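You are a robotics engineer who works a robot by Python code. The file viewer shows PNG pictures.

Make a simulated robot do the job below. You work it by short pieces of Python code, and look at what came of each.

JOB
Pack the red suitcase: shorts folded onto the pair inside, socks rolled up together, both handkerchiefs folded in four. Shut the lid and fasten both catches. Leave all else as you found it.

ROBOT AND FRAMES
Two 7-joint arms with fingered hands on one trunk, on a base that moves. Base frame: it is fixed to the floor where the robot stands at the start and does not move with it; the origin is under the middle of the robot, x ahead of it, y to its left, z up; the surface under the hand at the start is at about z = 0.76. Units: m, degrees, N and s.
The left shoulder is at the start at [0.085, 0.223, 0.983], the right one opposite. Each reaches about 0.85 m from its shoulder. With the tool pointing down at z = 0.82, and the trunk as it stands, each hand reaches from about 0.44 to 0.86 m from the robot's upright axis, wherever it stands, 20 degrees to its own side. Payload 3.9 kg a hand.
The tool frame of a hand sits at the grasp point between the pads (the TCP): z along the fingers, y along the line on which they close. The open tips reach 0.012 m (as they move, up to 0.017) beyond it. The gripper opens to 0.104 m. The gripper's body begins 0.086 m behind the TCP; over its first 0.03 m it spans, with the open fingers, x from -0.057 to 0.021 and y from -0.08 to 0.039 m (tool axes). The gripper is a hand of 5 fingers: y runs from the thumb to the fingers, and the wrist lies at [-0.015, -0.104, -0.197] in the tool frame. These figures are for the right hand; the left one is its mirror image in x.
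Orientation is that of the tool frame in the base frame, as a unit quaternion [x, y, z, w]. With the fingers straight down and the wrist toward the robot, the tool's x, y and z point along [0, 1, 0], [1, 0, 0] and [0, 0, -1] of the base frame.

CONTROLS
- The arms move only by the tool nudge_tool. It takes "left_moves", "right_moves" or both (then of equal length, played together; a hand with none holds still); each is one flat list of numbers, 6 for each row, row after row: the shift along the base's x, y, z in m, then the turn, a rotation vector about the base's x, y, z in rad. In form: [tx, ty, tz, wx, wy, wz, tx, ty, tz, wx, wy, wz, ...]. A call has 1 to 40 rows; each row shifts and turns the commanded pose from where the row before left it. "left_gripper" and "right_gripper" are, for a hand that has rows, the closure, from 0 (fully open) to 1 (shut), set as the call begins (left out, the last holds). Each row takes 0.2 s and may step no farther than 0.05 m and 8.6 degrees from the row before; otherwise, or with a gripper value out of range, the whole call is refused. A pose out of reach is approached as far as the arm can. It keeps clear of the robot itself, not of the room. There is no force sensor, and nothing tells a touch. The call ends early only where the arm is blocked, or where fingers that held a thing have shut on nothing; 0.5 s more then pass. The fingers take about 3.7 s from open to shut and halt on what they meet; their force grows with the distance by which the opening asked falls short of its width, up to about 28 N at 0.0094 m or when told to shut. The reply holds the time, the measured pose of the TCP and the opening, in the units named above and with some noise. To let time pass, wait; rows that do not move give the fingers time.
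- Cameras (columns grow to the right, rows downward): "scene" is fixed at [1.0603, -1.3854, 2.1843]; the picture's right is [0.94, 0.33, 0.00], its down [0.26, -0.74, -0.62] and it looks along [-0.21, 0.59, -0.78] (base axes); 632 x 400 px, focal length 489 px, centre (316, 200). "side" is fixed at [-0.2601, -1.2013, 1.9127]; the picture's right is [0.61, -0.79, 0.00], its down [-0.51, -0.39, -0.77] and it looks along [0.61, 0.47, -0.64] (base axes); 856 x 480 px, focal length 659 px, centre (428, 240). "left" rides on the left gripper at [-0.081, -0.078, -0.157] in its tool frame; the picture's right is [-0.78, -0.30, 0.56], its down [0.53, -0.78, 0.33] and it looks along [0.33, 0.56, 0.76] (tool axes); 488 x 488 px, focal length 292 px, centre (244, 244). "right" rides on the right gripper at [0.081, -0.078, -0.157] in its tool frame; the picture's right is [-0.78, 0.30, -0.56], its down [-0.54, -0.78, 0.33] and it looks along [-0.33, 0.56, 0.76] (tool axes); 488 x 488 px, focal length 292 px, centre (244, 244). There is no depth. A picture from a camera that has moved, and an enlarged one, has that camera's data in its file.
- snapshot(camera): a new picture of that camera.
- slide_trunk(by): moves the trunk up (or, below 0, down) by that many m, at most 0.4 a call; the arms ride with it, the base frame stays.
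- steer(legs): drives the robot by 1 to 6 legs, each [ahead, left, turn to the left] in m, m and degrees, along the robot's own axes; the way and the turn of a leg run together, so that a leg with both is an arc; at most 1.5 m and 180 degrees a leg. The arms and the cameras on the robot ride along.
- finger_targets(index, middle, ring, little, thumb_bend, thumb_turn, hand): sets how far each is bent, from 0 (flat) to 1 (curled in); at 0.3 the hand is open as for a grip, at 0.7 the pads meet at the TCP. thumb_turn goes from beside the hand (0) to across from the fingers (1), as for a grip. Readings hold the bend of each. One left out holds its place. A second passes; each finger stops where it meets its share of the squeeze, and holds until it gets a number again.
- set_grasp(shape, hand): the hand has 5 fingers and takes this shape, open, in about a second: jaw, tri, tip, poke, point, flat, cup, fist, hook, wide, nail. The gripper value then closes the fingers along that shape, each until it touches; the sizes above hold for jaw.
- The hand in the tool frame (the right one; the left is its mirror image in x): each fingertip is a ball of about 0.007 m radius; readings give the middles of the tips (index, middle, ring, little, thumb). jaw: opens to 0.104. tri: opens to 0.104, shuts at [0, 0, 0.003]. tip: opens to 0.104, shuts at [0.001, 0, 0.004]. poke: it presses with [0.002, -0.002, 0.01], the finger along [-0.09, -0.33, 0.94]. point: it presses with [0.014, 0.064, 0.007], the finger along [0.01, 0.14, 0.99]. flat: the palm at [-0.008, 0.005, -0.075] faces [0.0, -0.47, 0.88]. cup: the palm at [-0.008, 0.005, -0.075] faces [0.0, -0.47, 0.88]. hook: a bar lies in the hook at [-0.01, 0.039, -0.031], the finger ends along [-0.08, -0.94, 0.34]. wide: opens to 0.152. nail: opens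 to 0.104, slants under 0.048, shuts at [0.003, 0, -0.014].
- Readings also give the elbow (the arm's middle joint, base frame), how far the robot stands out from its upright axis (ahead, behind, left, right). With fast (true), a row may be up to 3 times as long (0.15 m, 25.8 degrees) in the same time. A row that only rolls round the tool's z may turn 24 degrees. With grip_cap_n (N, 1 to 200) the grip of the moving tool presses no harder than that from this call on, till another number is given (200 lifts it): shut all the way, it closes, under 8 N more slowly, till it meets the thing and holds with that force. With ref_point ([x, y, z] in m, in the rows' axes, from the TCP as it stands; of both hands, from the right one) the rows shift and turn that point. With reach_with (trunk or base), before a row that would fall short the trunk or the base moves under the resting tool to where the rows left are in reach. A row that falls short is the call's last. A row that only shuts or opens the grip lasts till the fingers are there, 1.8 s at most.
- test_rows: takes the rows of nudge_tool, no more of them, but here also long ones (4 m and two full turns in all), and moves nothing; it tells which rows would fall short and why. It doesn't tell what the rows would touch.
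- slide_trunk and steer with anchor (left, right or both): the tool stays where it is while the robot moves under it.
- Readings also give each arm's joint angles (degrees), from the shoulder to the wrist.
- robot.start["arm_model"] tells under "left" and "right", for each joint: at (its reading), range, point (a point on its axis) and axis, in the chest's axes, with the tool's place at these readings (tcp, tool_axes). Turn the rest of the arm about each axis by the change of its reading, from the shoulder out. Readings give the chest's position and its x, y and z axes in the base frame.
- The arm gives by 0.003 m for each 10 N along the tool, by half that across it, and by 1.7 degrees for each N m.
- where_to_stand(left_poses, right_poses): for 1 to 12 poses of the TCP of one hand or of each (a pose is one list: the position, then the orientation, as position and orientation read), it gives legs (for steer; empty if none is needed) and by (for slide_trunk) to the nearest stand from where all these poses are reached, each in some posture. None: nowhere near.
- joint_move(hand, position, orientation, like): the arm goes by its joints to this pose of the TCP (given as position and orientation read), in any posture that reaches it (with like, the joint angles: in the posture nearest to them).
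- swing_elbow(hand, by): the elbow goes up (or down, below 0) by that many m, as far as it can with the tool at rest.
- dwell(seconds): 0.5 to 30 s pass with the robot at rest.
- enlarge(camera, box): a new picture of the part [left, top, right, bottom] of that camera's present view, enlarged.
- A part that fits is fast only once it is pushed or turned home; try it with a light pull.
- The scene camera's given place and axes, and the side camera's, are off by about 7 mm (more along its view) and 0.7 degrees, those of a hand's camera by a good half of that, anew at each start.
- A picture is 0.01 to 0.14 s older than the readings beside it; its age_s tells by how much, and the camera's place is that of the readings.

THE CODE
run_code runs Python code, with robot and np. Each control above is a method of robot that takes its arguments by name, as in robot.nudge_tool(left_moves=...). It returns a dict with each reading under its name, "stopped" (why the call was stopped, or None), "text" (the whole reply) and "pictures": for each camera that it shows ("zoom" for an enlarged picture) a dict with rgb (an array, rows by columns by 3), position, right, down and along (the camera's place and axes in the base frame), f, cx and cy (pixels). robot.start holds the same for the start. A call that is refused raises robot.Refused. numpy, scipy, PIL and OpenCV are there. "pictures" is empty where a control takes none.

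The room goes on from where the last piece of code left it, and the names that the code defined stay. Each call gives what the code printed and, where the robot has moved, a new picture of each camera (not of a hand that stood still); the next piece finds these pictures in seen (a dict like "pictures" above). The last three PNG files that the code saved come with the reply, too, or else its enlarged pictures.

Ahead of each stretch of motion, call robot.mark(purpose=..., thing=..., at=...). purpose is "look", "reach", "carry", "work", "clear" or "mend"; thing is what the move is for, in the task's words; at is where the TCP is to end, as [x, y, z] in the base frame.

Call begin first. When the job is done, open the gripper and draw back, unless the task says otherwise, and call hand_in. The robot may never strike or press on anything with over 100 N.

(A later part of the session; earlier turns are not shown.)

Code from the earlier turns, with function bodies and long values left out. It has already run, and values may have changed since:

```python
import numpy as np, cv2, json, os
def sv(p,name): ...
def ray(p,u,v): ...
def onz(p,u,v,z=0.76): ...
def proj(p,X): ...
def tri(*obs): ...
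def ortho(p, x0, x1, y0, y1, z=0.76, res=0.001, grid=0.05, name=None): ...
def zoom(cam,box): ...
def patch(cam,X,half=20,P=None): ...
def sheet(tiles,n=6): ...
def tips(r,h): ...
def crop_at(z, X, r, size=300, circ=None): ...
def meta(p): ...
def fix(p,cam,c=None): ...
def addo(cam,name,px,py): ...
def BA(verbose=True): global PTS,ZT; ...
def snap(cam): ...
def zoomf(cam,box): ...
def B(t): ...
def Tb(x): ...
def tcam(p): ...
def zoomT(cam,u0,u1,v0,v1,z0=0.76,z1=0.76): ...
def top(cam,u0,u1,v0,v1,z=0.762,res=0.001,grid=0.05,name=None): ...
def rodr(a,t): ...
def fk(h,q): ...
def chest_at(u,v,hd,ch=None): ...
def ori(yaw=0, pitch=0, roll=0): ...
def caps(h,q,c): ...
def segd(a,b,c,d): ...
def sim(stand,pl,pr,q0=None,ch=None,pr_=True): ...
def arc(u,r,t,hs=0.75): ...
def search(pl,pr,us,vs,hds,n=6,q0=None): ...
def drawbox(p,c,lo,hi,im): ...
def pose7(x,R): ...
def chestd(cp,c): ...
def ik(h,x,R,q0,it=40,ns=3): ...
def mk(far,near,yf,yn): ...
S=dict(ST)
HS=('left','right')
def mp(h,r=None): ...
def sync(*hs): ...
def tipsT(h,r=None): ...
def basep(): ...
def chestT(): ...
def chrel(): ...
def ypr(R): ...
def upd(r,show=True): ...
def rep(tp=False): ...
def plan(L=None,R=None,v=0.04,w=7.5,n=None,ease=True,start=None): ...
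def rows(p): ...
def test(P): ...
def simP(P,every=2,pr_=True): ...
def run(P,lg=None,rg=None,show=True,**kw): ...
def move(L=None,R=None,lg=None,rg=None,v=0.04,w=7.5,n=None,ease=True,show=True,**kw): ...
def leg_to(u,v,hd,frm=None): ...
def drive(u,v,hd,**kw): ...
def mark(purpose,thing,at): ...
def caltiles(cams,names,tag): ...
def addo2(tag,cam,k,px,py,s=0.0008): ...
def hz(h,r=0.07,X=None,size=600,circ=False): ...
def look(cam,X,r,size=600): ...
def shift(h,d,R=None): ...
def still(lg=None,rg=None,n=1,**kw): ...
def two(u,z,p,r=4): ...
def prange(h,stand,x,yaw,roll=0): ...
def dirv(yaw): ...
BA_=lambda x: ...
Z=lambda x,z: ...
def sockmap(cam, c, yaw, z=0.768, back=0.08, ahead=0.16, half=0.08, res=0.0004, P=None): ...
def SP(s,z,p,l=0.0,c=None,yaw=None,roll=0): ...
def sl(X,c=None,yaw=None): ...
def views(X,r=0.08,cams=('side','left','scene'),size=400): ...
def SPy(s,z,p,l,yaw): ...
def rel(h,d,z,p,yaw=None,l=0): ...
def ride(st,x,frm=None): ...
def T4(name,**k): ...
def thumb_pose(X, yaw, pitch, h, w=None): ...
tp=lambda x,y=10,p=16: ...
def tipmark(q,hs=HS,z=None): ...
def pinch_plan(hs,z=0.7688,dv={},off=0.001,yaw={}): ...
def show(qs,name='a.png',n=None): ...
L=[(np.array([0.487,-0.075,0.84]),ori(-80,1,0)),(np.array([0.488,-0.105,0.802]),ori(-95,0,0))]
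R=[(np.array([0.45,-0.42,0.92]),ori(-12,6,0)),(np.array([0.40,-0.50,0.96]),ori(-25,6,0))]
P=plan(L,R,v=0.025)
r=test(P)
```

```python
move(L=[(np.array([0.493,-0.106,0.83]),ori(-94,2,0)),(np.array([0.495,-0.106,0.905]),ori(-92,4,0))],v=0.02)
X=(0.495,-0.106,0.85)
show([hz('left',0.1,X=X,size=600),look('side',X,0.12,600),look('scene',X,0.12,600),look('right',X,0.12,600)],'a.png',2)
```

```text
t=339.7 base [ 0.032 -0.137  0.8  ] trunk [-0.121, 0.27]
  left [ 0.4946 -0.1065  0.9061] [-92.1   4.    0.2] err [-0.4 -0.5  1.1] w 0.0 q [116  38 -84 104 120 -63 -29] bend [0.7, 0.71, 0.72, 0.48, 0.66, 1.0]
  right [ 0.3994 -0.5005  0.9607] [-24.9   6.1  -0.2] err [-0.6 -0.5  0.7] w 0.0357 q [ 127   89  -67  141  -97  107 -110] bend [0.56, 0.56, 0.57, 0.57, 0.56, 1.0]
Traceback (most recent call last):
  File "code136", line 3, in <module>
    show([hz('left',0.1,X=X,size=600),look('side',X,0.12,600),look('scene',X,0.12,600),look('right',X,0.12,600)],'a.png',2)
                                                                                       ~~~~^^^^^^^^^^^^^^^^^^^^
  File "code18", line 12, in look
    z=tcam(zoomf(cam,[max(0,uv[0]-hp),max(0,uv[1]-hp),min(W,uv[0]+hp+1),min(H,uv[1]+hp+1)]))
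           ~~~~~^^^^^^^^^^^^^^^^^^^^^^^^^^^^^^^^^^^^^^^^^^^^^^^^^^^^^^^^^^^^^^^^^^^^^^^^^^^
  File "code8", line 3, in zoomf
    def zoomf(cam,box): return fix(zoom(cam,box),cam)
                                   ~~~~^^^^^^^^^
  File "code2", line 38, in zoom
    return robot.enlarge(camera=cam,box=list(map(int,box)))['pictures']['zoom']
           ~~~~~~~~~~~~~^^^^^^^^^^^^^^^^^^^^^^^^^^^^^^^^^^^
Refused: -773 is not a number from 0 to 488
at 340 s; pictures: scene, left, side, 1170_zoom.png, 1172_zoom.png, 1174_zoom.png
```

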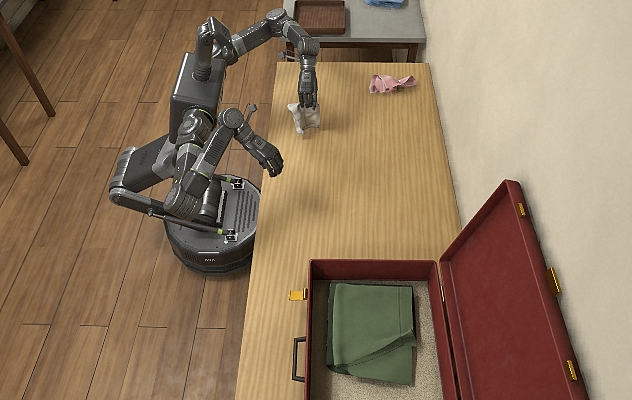

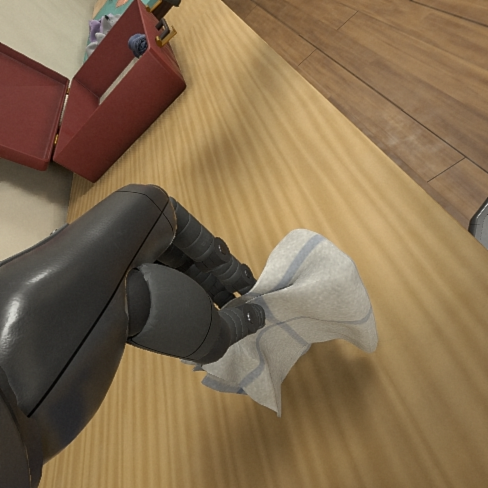

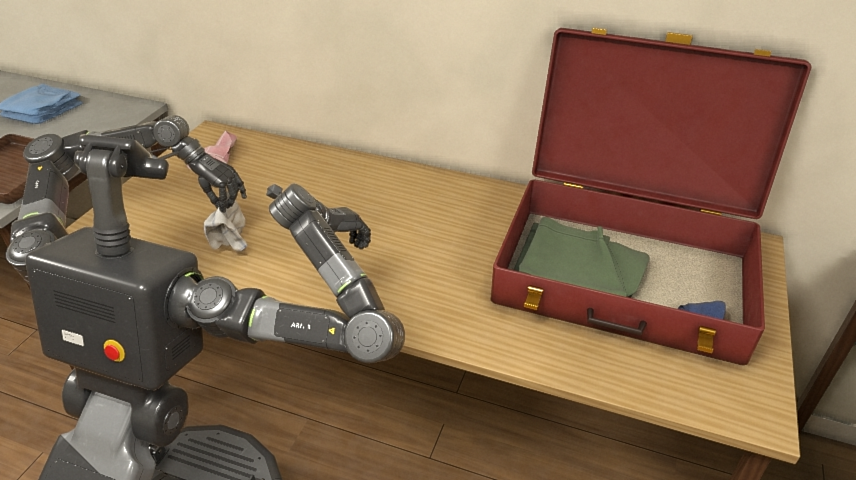

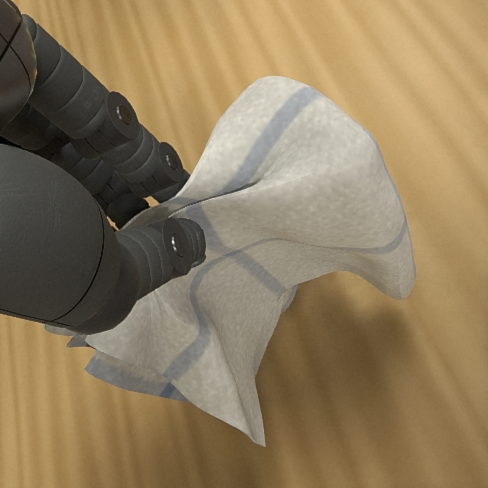

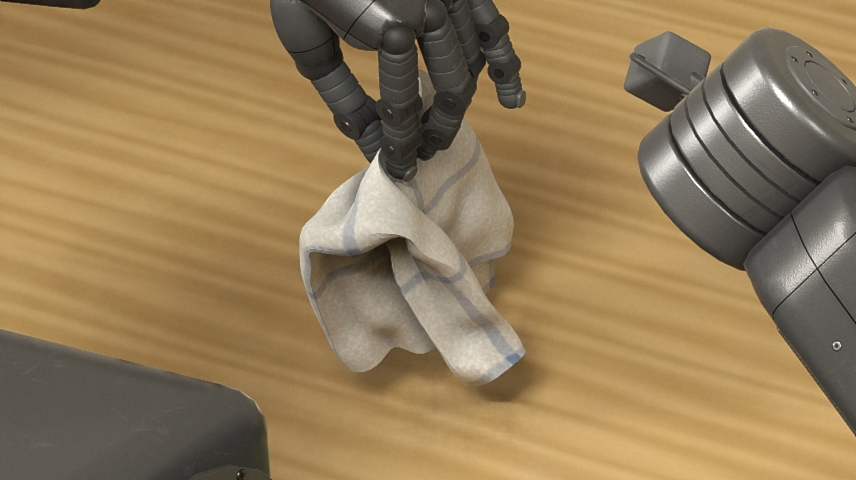

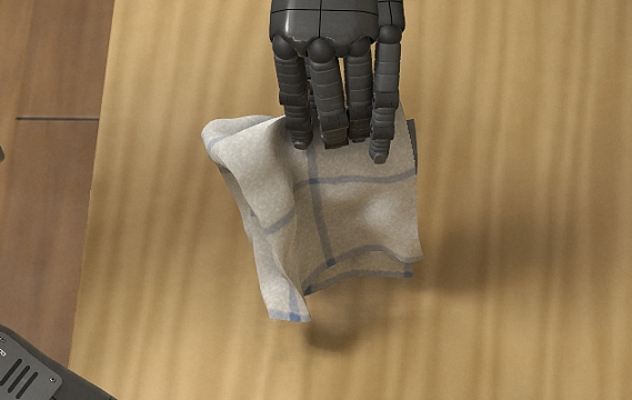

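```python
X=(0.495,-0.106,0.84)
Q={c:look(c,X,0.1,700) for c in('left','side','scene')}
show(list(Q.values()),'a.png',3)
```

```text
at 341 s; pictures: none, as the robot has not moved
```

```python
X=(0.495,-0.106,0.84)
Q={c:look(c,X,0.1,660) for c in('left','side','scene')}
show(list(Q.values()),'hang.png',3)
print('ok')
```

```text
ok
at 341 s; pictures: hang.png
```

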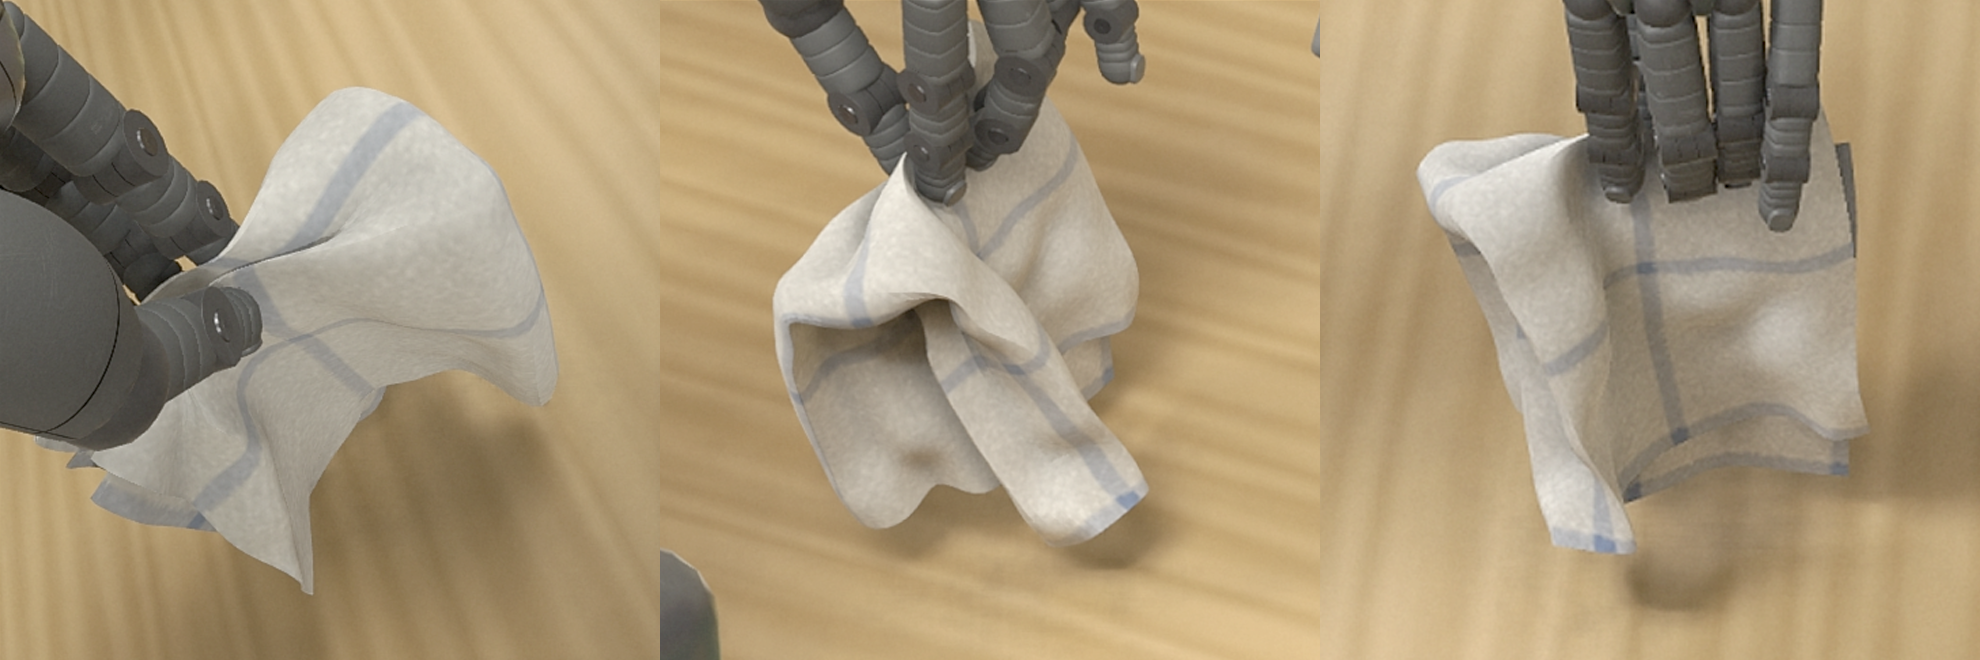

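```python
U=0.765
WP=[((U,-0.95,1.03),-5),((U,-0.99,0.94),-25),((U,-1.06,0.895),-33),((U,-1.14,0.868),-35),((U,-1.22,0.835),-35),((U,-1.29,0.79),-30)]
pl=[(np.array(x),ori(-90,p,0)) for x,p in WP]
q0={h:S[h+'_joint angles'] for h in HS}
for st in [(0.12,-1.0,-5),(0.12,-1.1,-10),(0.12,-1.15,-15),(0.12,-1.2,-10),(0.12,-1.2,-20),(0.11,-1.25,-15),(0.12,-1.1,-25),(0.12,-1.15,-30)]:
    w,q=sim(st,pl,None,q0=q0,ch=chrel(),pr_=False);print(st,np.round(w,3),np.round(q['left']).astype(int))
print(S['text'][-700:])
```

```text
(0.12, -1.0, -5) [0.177 0.261 0.152] [ 108  -21 -102    4  110  -79  -44]
(0.12, -1.1, -10) [0.04  0.27  0.165] [ 108  -21 -101    4  108  -85  -52]
(0.12, -1.15, -15) [0.    0.324 0.167] [109  -6 -98  25 104 -85 -44]
(0.12, -1.2, -10) [0.    0.326 0.167] [110  -4 -99  31 105 -85 -46]
(0.12, -1.2, -20) [0.    0.33  0.167] [111  18 -98  55 102 -83 -33]
(0.11, -1.25, -15) [0.    0.33  0.167] [ 115   15 -108   52  112  -79  -41]
(0.12, -1.1, -25) [0.    0.33  0.167] [110   6 -97  36 102 -84 -35]
(0.12, -1.15, -30) [0.    0.33  0.167] [111  27 -97  61 100 -83 -27]
 [0.75, 0.659, 0.034, 0.041]
right_grip_width: 0.0357
right_shape: jaw
right_bend: [0.56, 0.56, 0.57, 0.57, 0.56, 1.0]
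right_fingertips: [[0.0061, 0.0251, 0.0043], [-0.0109, 0.0253, 0.0043], [-0.0272, 0.0252, 0.0004], [-0.0426, 0.0278, -0.0123], [0.0, -0.0263, 0.0024]]
right_joint angles: [127.2, 89.2, -66.7, 141.4, -97.0, 107.0, -110.4]
right_elbow: [0.341, -0.614, 1.002]
left joints allow a turn about the tool's z of: [140.0, -220.0]
trunk travel left (down, up): [-0.121, 0.27]
robot x, y, heading: [0.0717, -0.1213, 18.3]
stands out: [0.53, 0.44, 0.48, 0.62]
chest position: [0.1168, -0.1099, 0.996]
chest axes: [[0.9171, 0.3026, -0.2594], [-0.3131, 0.9497, 0.0011], [0.2467, 0.0802, 0.9658]]
at 341 s; pictures: none, as the robot has not moved
```

```python
st=(0.112,-1.2,-20)
x=ride(st,(U,-0.95,1.035));yw=-90+basep()[2]-st[2];print(x,yw)
L=[(np.array([0.51,-0.03,0.99]),ori(-86,0,0)),(x,ori(yw,-5,0))]
P=plan(L=L,v=0.04);r=test(P);print(simP(P,pr_=False))
mark('carry','white handkerchief',(U,-0.95,1.035))
if r['text'].startswith('every'):
    run(P);drive(*st)
    X=mp('left')[0]-[0,0,0.06]
    show([look(c,X,0.12,600) for c in('left','side','scene')],'a.png',3)
```

```text
[0.5536 0.3283 1.035 ] -69.2
every row is in reach
left fingertips at the last pose, as now bent (base frame): [[0.425, 0.474, 1.031], [0.439, 0.488, 1.031], [0.449, 0.497, 1.035], [0.486, 0.476, 1.044], [0.42, 0.489, 1.033]]
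[np.float64(4.471386453769481e-06), np.float64(0.2949492952554048), np.float64(0.1669294552647898)]
t=345.3 base [ 0.032 -0.137  0.8  ] trunk [-0.121, 0.27]
  left [0.553  0.3282 1.0353] [-69.5  -4.9   0.1] err [-0.6 -0.1  0.3] w 0.0 q [ 133   56  -84   47  116 -112  -64] bend [0.7, 0.71, 0.72, 0.49, 0.66, 1.0]
  right [ 0.3994 -0.4992  0.961 ] [-24.9   6.2  -0.1] err [-0.6  0.8  1. ] w 0.0357 q [ 128   89  -68  142  -97  107 -110] bend [0.56, 0.56, 0.57, 0.57, 0.56, 1.0]
t=350.9 base [  0.115  -1.2   -19.7  ] trunk [-0.121, 0.271]
  left [ 0.7648 -0.9442  1.0357] [-89.8  -4.9   0.1] err [0. 0. 0.] w 0.0 q [ 133   56  -84   47  116 -112  -64] bend [0.7, 0.71, 0.72, 0.49, 0.66, 1.0]
  right [ 0.3334 -1.6666  0.9614] [-45.3   6.2  -0.1] err [0. 0. 0.] w 0.0357 q [ 128   89  -68  142  -97  107 -110] bend [0.56, 0.56, 0.57, 0.57, 0.56, 1.0]
at 351 s; pictures: scene, right, left, side, a.png
```

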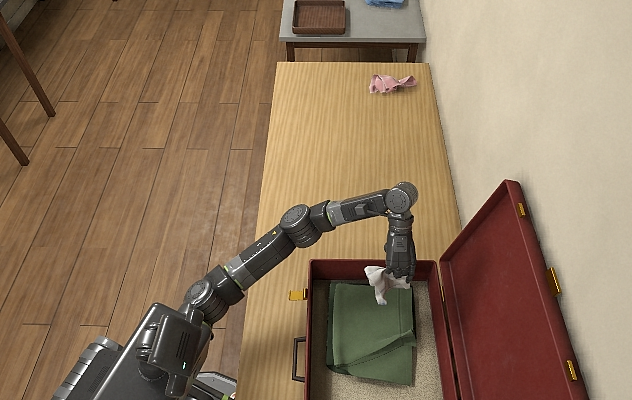

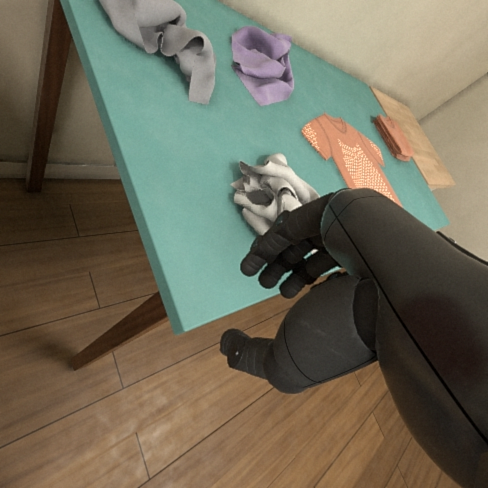

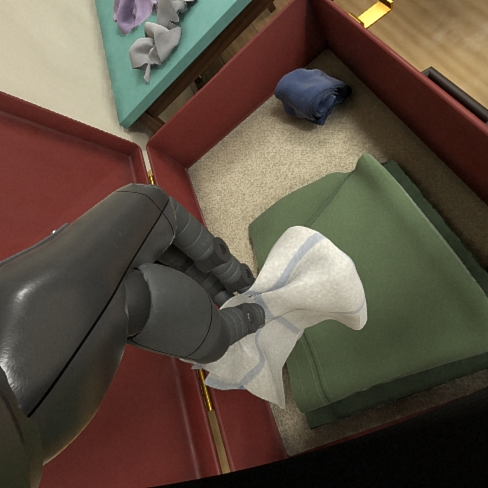

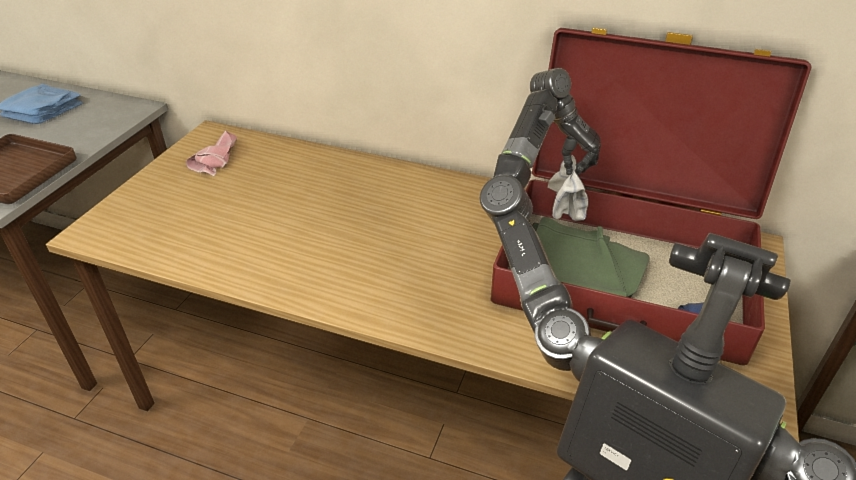

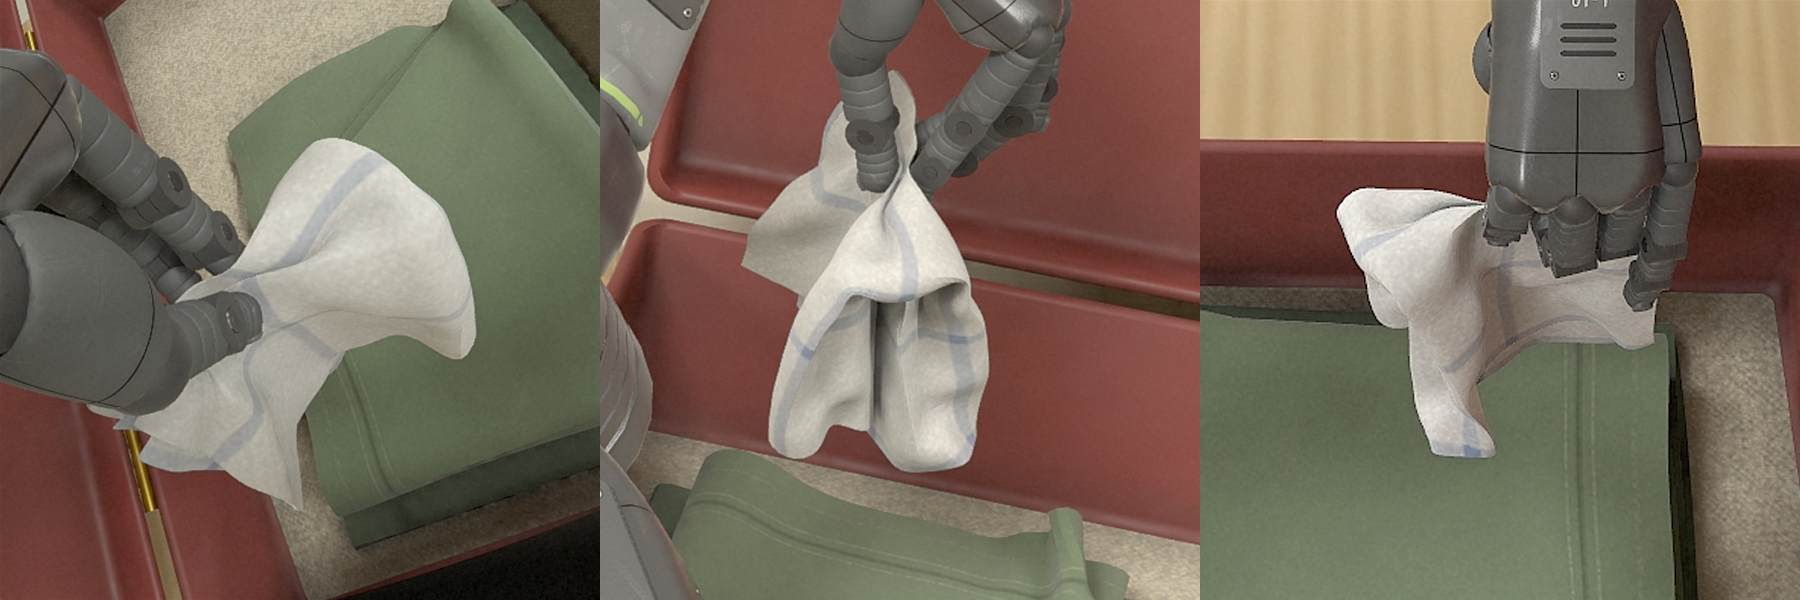

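```python
WP=[((U,-0.97,0.95),-22),((U,-1.04,0.90),-32),((U,-1.13,0.872),-35),((U,-1.21,0.842),-35),((U,-1.29,0.792),-30)]
L=[(np.array(x),ori(-90,p,0)) for x,p in WP]
P=plan(L=L,v=0.022);r=test(P);print(len(P['left']),simP(P,pr_=False))
k=min(i for i,p in enumerate(P['left']) if p[0][1]<-1.15)
mark('carry','white handkerchief',L[-1][0])
if r['text'].startswith('every'):
    run({'left':P['left'][:k+1]})
    X=mp('left')[0]+[0,0.04,-0.04]
    show([look(c,X,0.12,600) for c in('left','side','scene')],'a.png',3)
```

```text
every row is in reach
left fingertips at the last pose, as now bent (base frame): [[1.112, -1.002, 0.787], [1.13, -0.995, 0.788], [1.143, -0.992, 0.792], [1.17, -1.024, 0.784], [1.113, -0.989, 0.796]]
23 [np.float64(4.5171172600577345e-06), np.float64(0.33010005542686854), np.float64(0.16672103114589742)]
t=356.7 base [  0.115  -1.2   -19.7  ] trunk [-0.121, 0.271]
  left [ 0.7652 -1.1688  0.8588] [-90.  -35.2   0.1] err [ 0.2 -0.2  0. ] w 0.0 q [117  32 -95  67 100 -94 -36] bend [0.7, 0.71, 0.72, 0.49, 0.66, 1.0]
  right [ 0.3331 -1.6683  0.9606] [-45.2   6.1  -0.1] err [-0.3 -1.7 -0.8] w 0.0357 q [ 128   89  -68  142  -97  107 -110] bend [0.56, 0.56, 0.57, 0.57, 0.56, 1.0]
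at 357 s; pictures: scene, left, side, a.png
```

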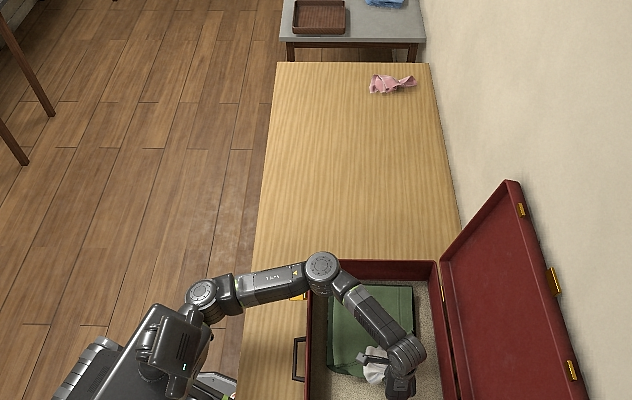

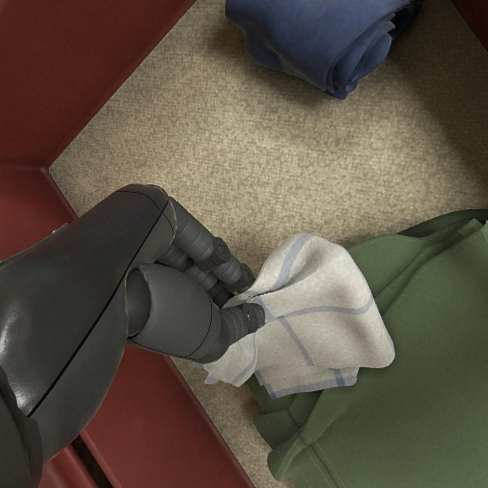

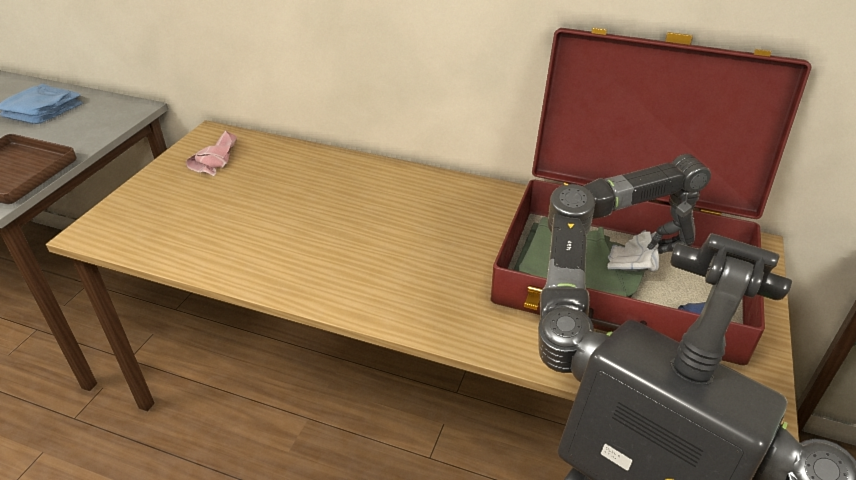

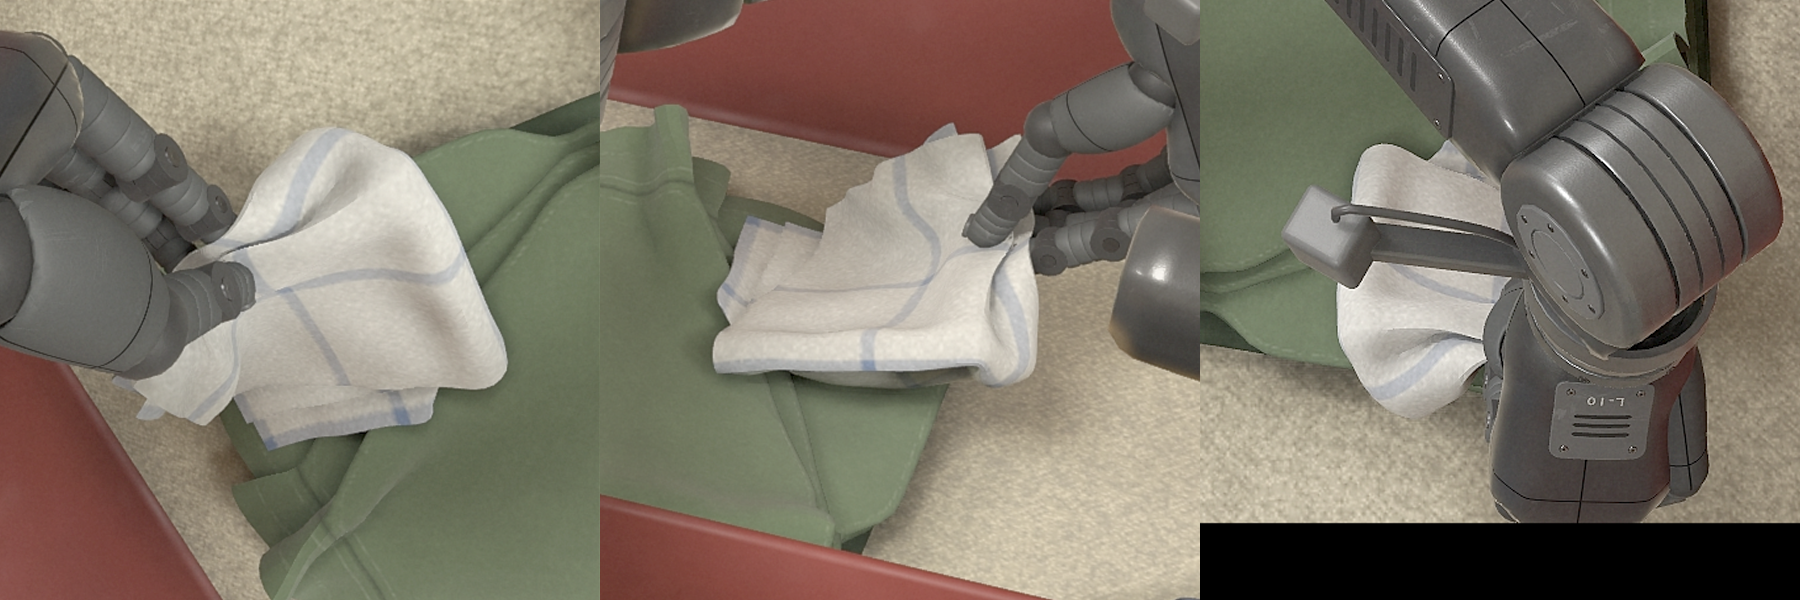

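```python
run({'left':P['left'][k:]})
X=mp('left')[0]+[0,0.04,-0.02]
show([look(c,X,0.12,700) for c in('left','side')],'a.png')
```

```text
t=358.6 base [  0.115  -1.2   -19.7  ] trunk [-0.121, 0.271]
  left [ 0.7649 -1.2899  0.792 ] [-89.9 -29.9   0.1] err [-0.1  0.1  0. ] w 0.0 q [109  17 -93  53  98 -85 -34] bend [0.7, 0.71, 0.72, 0.49, 0.66, 1.0]
  right [ 0.333  -1.6684  0.9607] [-45.2   6.1  -0.1] err [-0.4 -1.8 -0.7] w 0.0357 q [ 128   89  -68  142  -97  107 -110] bend [0.56, 0.56, 0.57, 0.57, 0.56, 1.0]
at 359 s; pictures: scene, left, side, a.png
```

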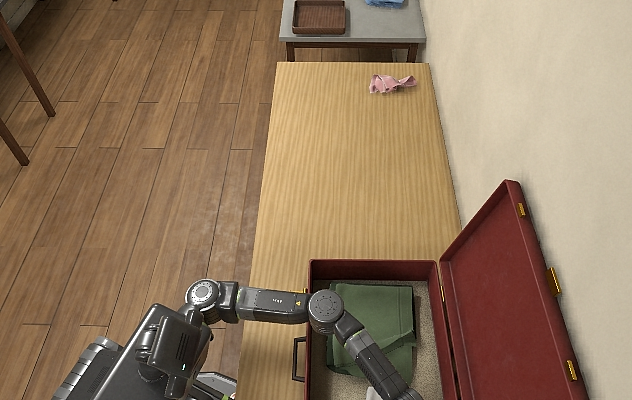

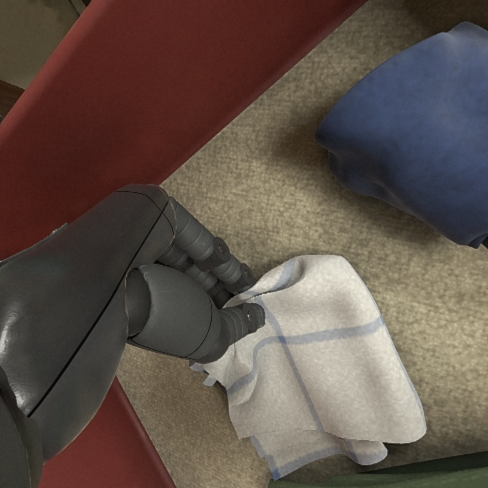

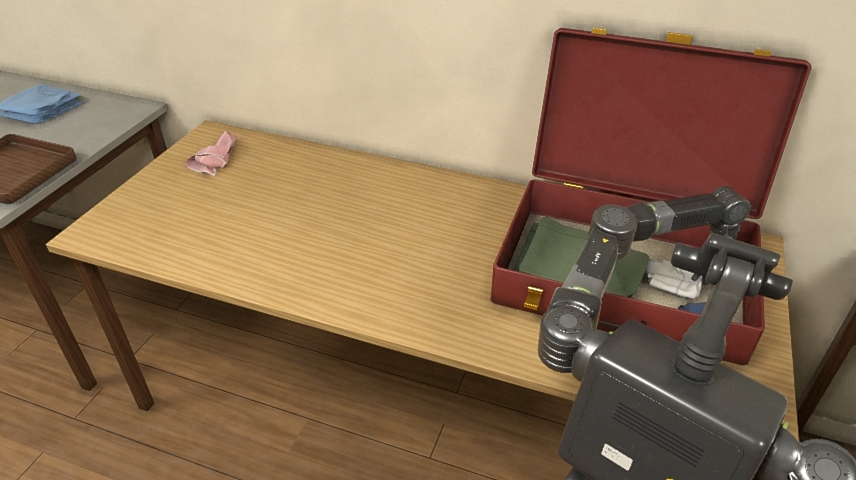

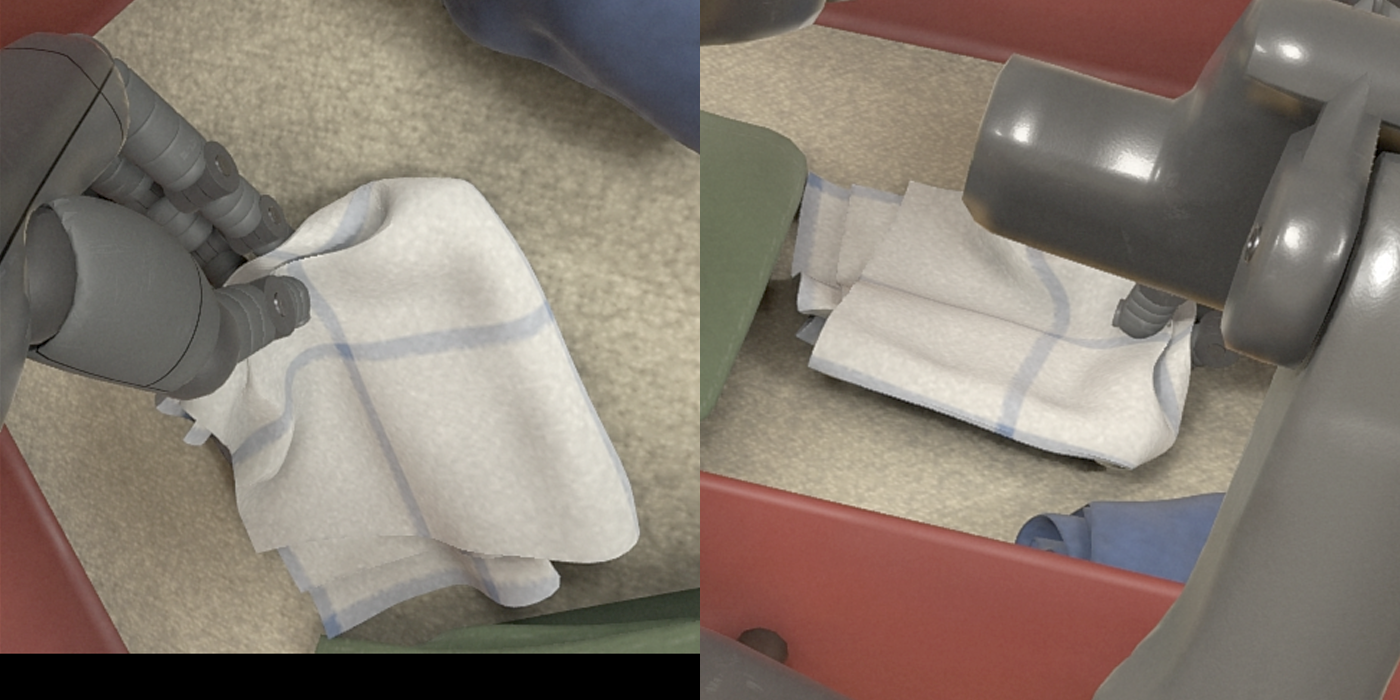

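```python
mark('clear','white handkerchief',(0.77,-1.29,0.90))
move(L=[(np.array([U,-1.293,0.789]),ori(-90,-26,0))],lg=0.66,n=6,ease=False,show=False)
move(L=[(np.array([U,-1.306,0.82]),ori(-90,-20,0)),(np.array([U+0.02,-1.295,0.885]),ori(-90,-8,0))],v=0.025)
X=(0.765,-1.25,0.775)
show([look(c,X,0.11,700) for c in('left','side')]+[top('left',0.66,0.88,-1.38,-1.14,z=0.772,res=0.00035,grid=0.02),top('side',0.66,0.88,-1.38,-1.14,z=0.772,res=0.00035,grid=0.02)],'a.png',2)
```

```text
t=361.8 base [  0.115  -1.2   -19.7  ] trunk [-0.121, 0.271]
  left [ 0.785  -1.2957  0.8846] [-90.   -7.9   0.2] err [ 0.  -0.7 -0.4] w 0.033 q [113  26 -83  55 109 -80 -40] bend [0.56, 0.57, 0.56, 0.56, 0.58, 1.0]
  right [ 0.3332 -1.6686  0.9604] [-45.2   6.1  -0.1] err [-0.2 -2.  -1. ] w 0.0357 q [ 128   89  -68  142  -97  107 -110] bend [0.56, 0.56, 0.57, 0.57, 0.56, 1.0]
at 362 s; pictures: scene, left, side, a.png
```

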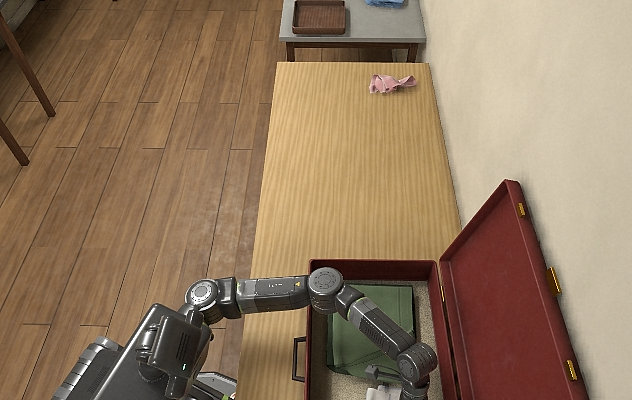

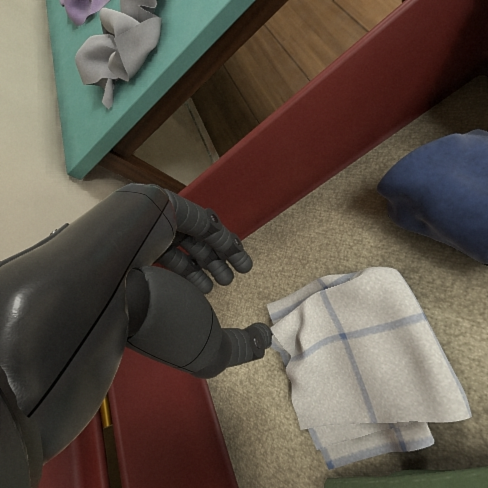

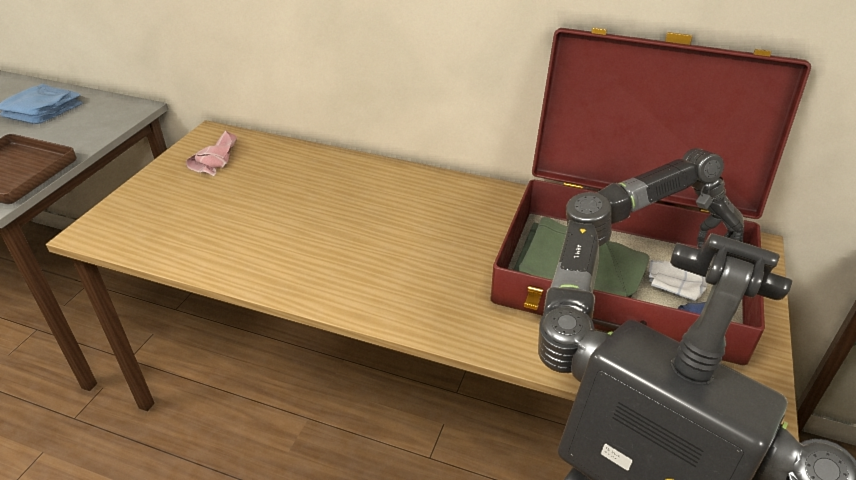

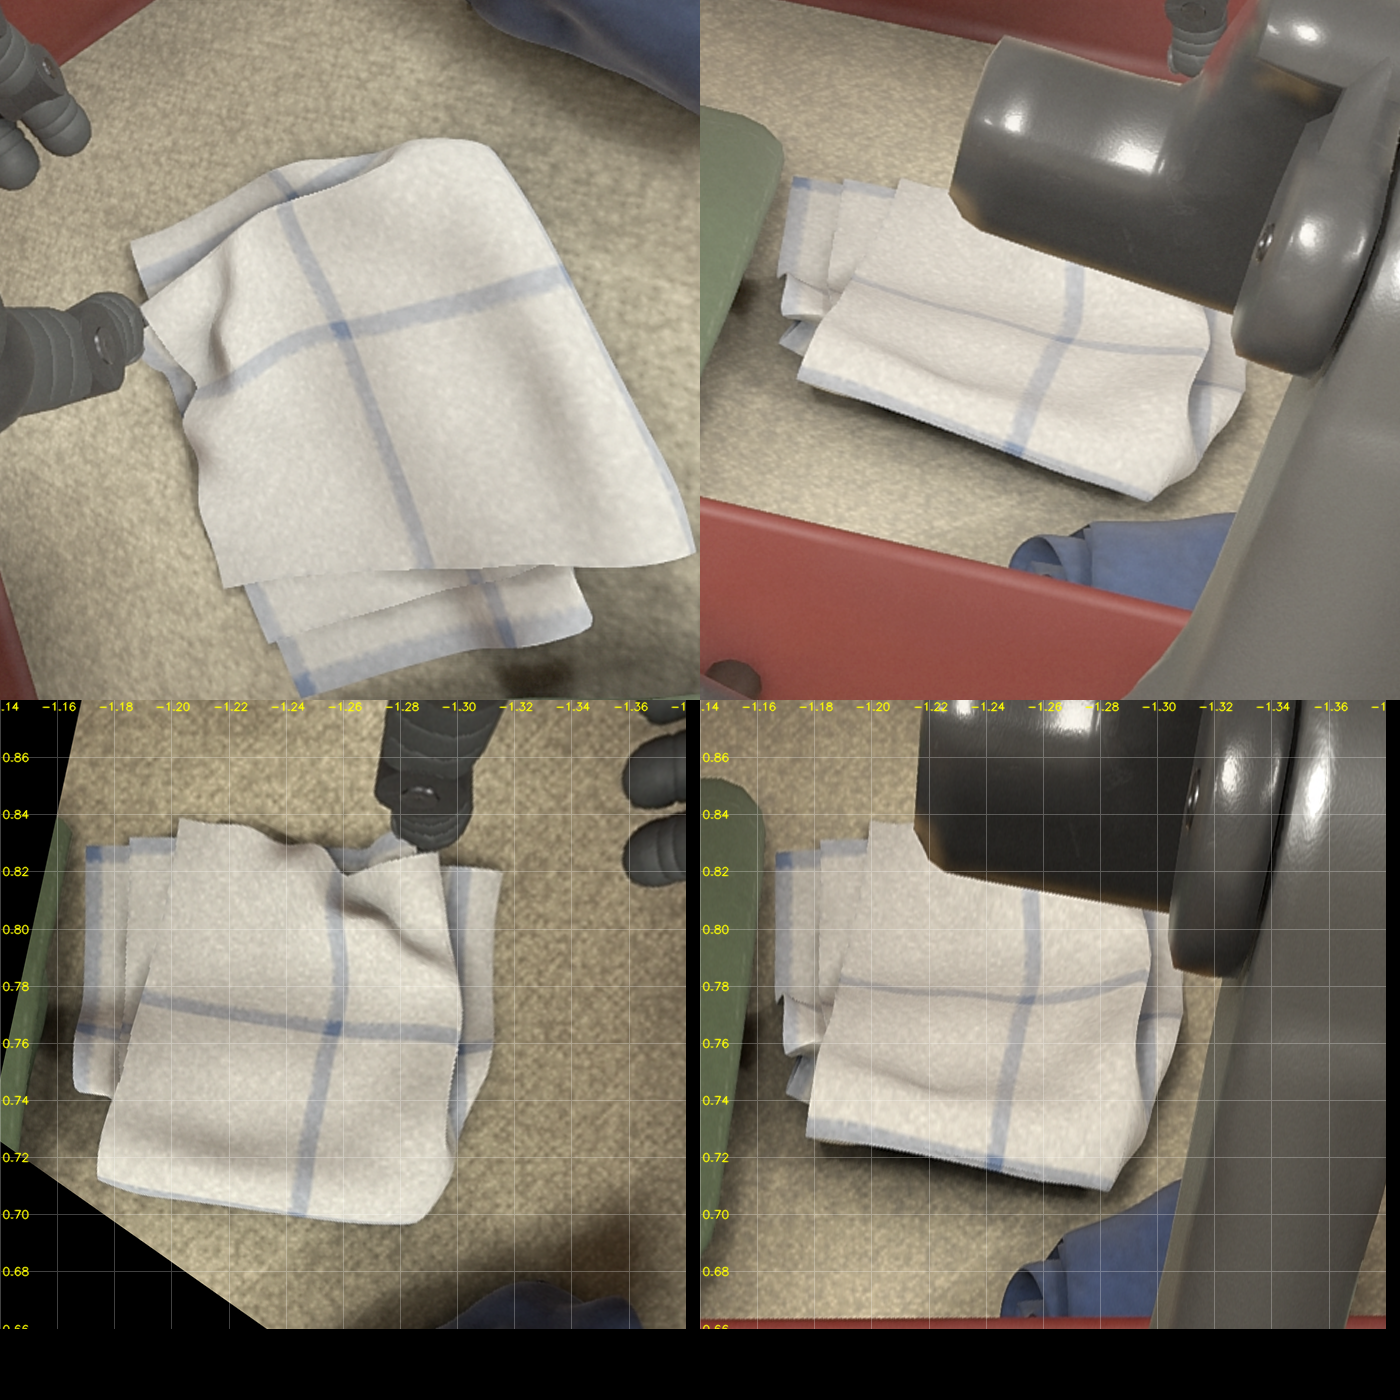

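```python
mark('reach','white handkerchief (smooth it)',(0.788,-1.284,0.776))
move(L=[(np.array([0.788,-1.286,0.83]),ori(-90,-2,0)),(np.array([0.788,-1.285,0.80]),ori(-90,0,0))],v=0.025)
print(tipsT('left'))
X=(0.79,-1.28,0.775)
show([tipmark(look('left',X,0.07,700),['left'],0.769)],'a.png')
```

```text
t=363.2 base [  0.115  -1.2   -19.7  ] trunk [-0.121, 0.271]
  left [ 0.7882 -1.2852  0.7998] [-90.   -0.1   0.2] err [ 0.2 -0.2 -0.2] w 0.033 q [102  33 -82  63 109 -67 -45] bend [0.56, 0.57, 0.56, 0.56, 0.58, 1.0]
  right [ 0.333  -1.6685  0.9606] [-45.2   6.1  -0.1] err [-0.4 -1.9 -0.8] w 0.0357 q [ 128   89  -68  142  -97  107 -110] bend [0.56, 0.56, 0.57, 0.57, 0.56, 1.0]
[[ 0.7822 -1.3102  0.7951]
 [ 0.7989 -1.309   0.796 ]
 [ 0.8163 -1.3106  0.7996]
 [ 0.8315 -1.3132  0.8117]
 [ 0.7882 -1.2604  0.797 ]]
at 363 s; pictures: scene, left, side, a.png
```

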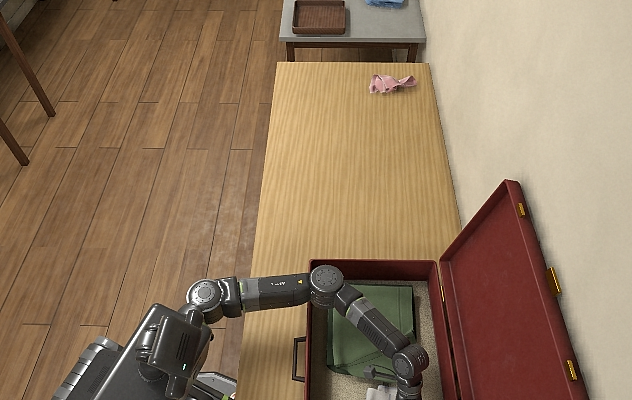

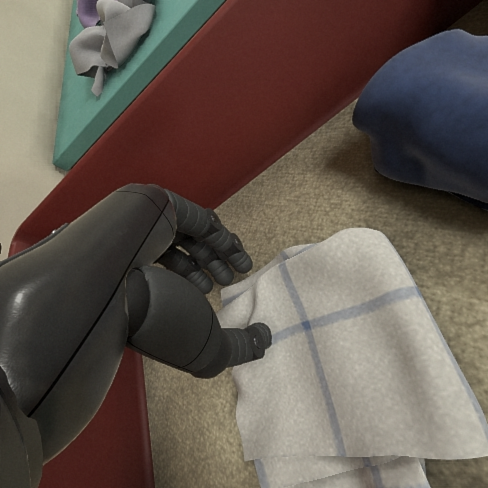

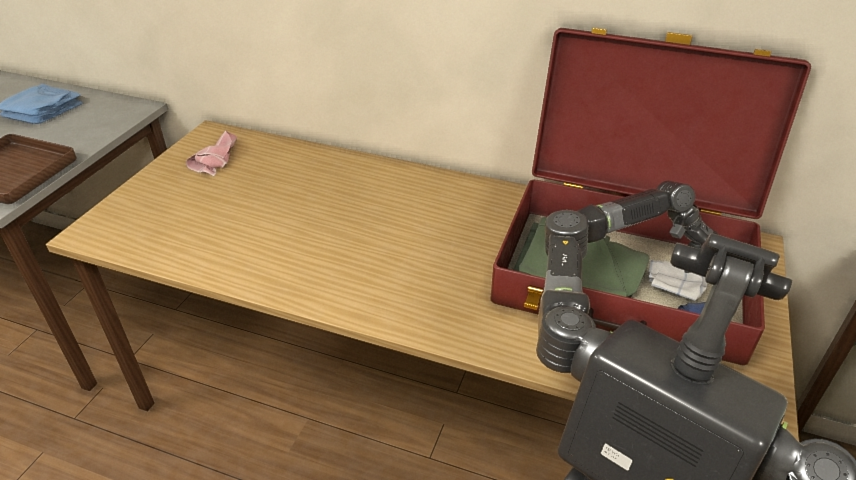

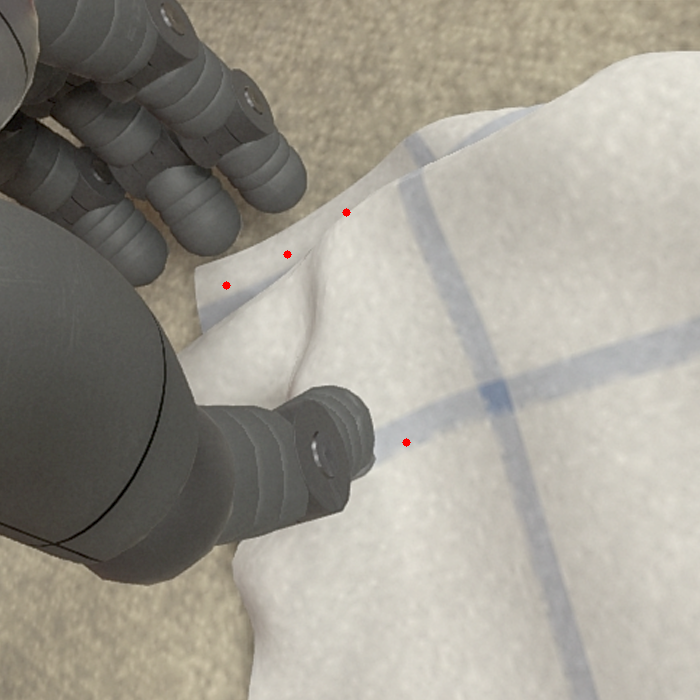

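```python
move(L=[(np.array([0.788,-1.2855,0.7738]),ori(-90,0,0))],v=0.012)
print(tipsT('left')[:,2])
mark('work','white handkerchief (smooth it)',(0.788,-1.275,0.775))
try: move(L=[(np.array([0.788,-1.275,0.7738]),ori(-90,0.5,0))],lg=0.47,n=4,ease=False)
except RuntimeError: pass
q1=look('left',(0.785,-1.25,0.775),0.09,700)
mark('clear','white handkerchief',(0.785,-1.28,0.89))
move(L=[(np.array([0.788,-1.277,0.81]),ori(-90,0,0)),(np.array([0.785,-1.28,0.89]),ori(-90,-5,0))],v=0.03)
X=(0.765,-1.25,0.775)
show([q1,look('side',X,0.11,700)]+[top('left',0.66,0.88,-1.38,-1.14,z=0.772,res=0.00035,grid=0.02),top('side',0.66,0.88,-1.38,-1.14,z=0.772,res=0.00035,grid=0.02)],'a.png',2)
```

```text
t=364.6 base [  0.115  -1.2   -19.7  ] trunk [-0.121, 0.271]
  left [ 0.7879 -1.2862  0.7809] [-89.9  -0.4   0.6] err [-0.1 -0.7  7.1] w 0.0342 q [100  33 -81  63 108 -66 -45] bend [0.56, 0.57, 0.56, 0.56, 0.57, 1.0]
  right [ 0.3325 -1.6684  0.9602] [-45.2   6.1  -0.1] err [-0.9 -1.8 -1.2] w 0.0357 q [ 128   89  -68  142  -97  107 -110] bend [0.56, 0.56, 0.57, 0.57, 0.56, 1.0]
[0.7761 0.7771 0.7814 0.793  0.7778]
t=365.9 base [  0.115  -1.2   -19.7  ] trunk [-0.121, 0.271]
  left [ 0.788  -1.2779  0.7802] [-89.9  -0.1   0.4] err [-0.  -2.9  6.4] w 0.0567 q [ 99  34 -81  64 108 -66 -46] bend [0.49, 0.49, 0.5, 0.51, 0.48, 1.0]
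  right [ 0.3326 -1.6687  0.9605] [-45.2   6.1  -0.1] err [-0.8 -2.2 -0.9] w 0.0357 q [ 128   89  -68  142  -97  107 -110] bend [0.56, 0.56, 0.57, 0.57, 0.56, 1.0]
STOPPED: stopped in row 3 (left hand): the held thing left the tool; the commanded pose is now the measured one
time: 367.0
left_position: [1.1353, -0.9827, 0.8403]
left_orientation: [0.988, 0.153, -0.003, -0.015]
left_grip_width: 0.054
left_shape: jaw
left_bend: [0.49, 0.49, 0.49, 0.49, 0.5, 1.0]
left_fingertips: [[-0.0059, 0.0344, 0.0047], [0.0104, 0.0336, 0.0031], [0.0278, 0.0347, -0.0005], [0.0425, 0.0364, -0.0126], [0.0004, -0.0358, 0.0031]]
left_joint angles: [106.1, 32.7, -81.1, 62.6, 109.8, -72.1, -42.5]
left_elbow: [0.853, -0.743, 0.997]
right_position: [0.8196, -1.4912, 0.9604]
right_orientation: [0.855, 0.517, 0.027, 0.046]
right_grip_width: 0.0357
right_shape: jaw
right_bend: [0.56, 0.56, 0.
t=367.0 base [  0.115  -1.2   -19.7  ] trunk [-0.121, 0.27]
  left [ 0.7873 -1.2786  0.8403] [-89.9  -1.8  -0.1] err [0. 0. 0.] w 0.054 q [106  33 -81  63 110 -72 -42] bend [0.49, 0.49, 0.49, 0.49, 0.5, 1.0]
  right [ 0.3333 -1.6686  0.9604] [-45.2   6.1  -0.1] err [-0.1 -2.1 -1. ] w 0.0357 q [ 128   89  -68  142  -97  107 -110] bend [0.56, 0.56, 0.57, 0.57, 0.56, 1.0]
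Traceback (most recent call last):
  File "code145", line 8, in <module>
    move(L=[(np.array([0.788,-1.277,0.81]),ori(-90,0,0)),(np.array([0.785,-1.28,0.89]),ori(-90,-5,0))],v=0.03)
    ~~~~^^^^^^^^^^^^^^^^^^^^^^^^^^^^^^^^^^^^^^^^^^^^^^^^^^^^^^^^^^^^^^^^^^^^^^^^^^^^^^^^^^^^^^^^^^^^^^^^^^^^^^
  File "code16", line 65, in move
    return run(plan(L,R,v,w,n,ease),lg,rg,show,**kw)
  File "code16", line 61, in run
    print(r['text'][:600]);sync(*P);rep();raise RuntimeError('stopped')
                                          ^^^^^^^^^^^^^^^^^^^^^^^^^^^^^
RuntimeError: stopped
at 367 s; pictures: scene, left, side, 1232_zoom.png
```

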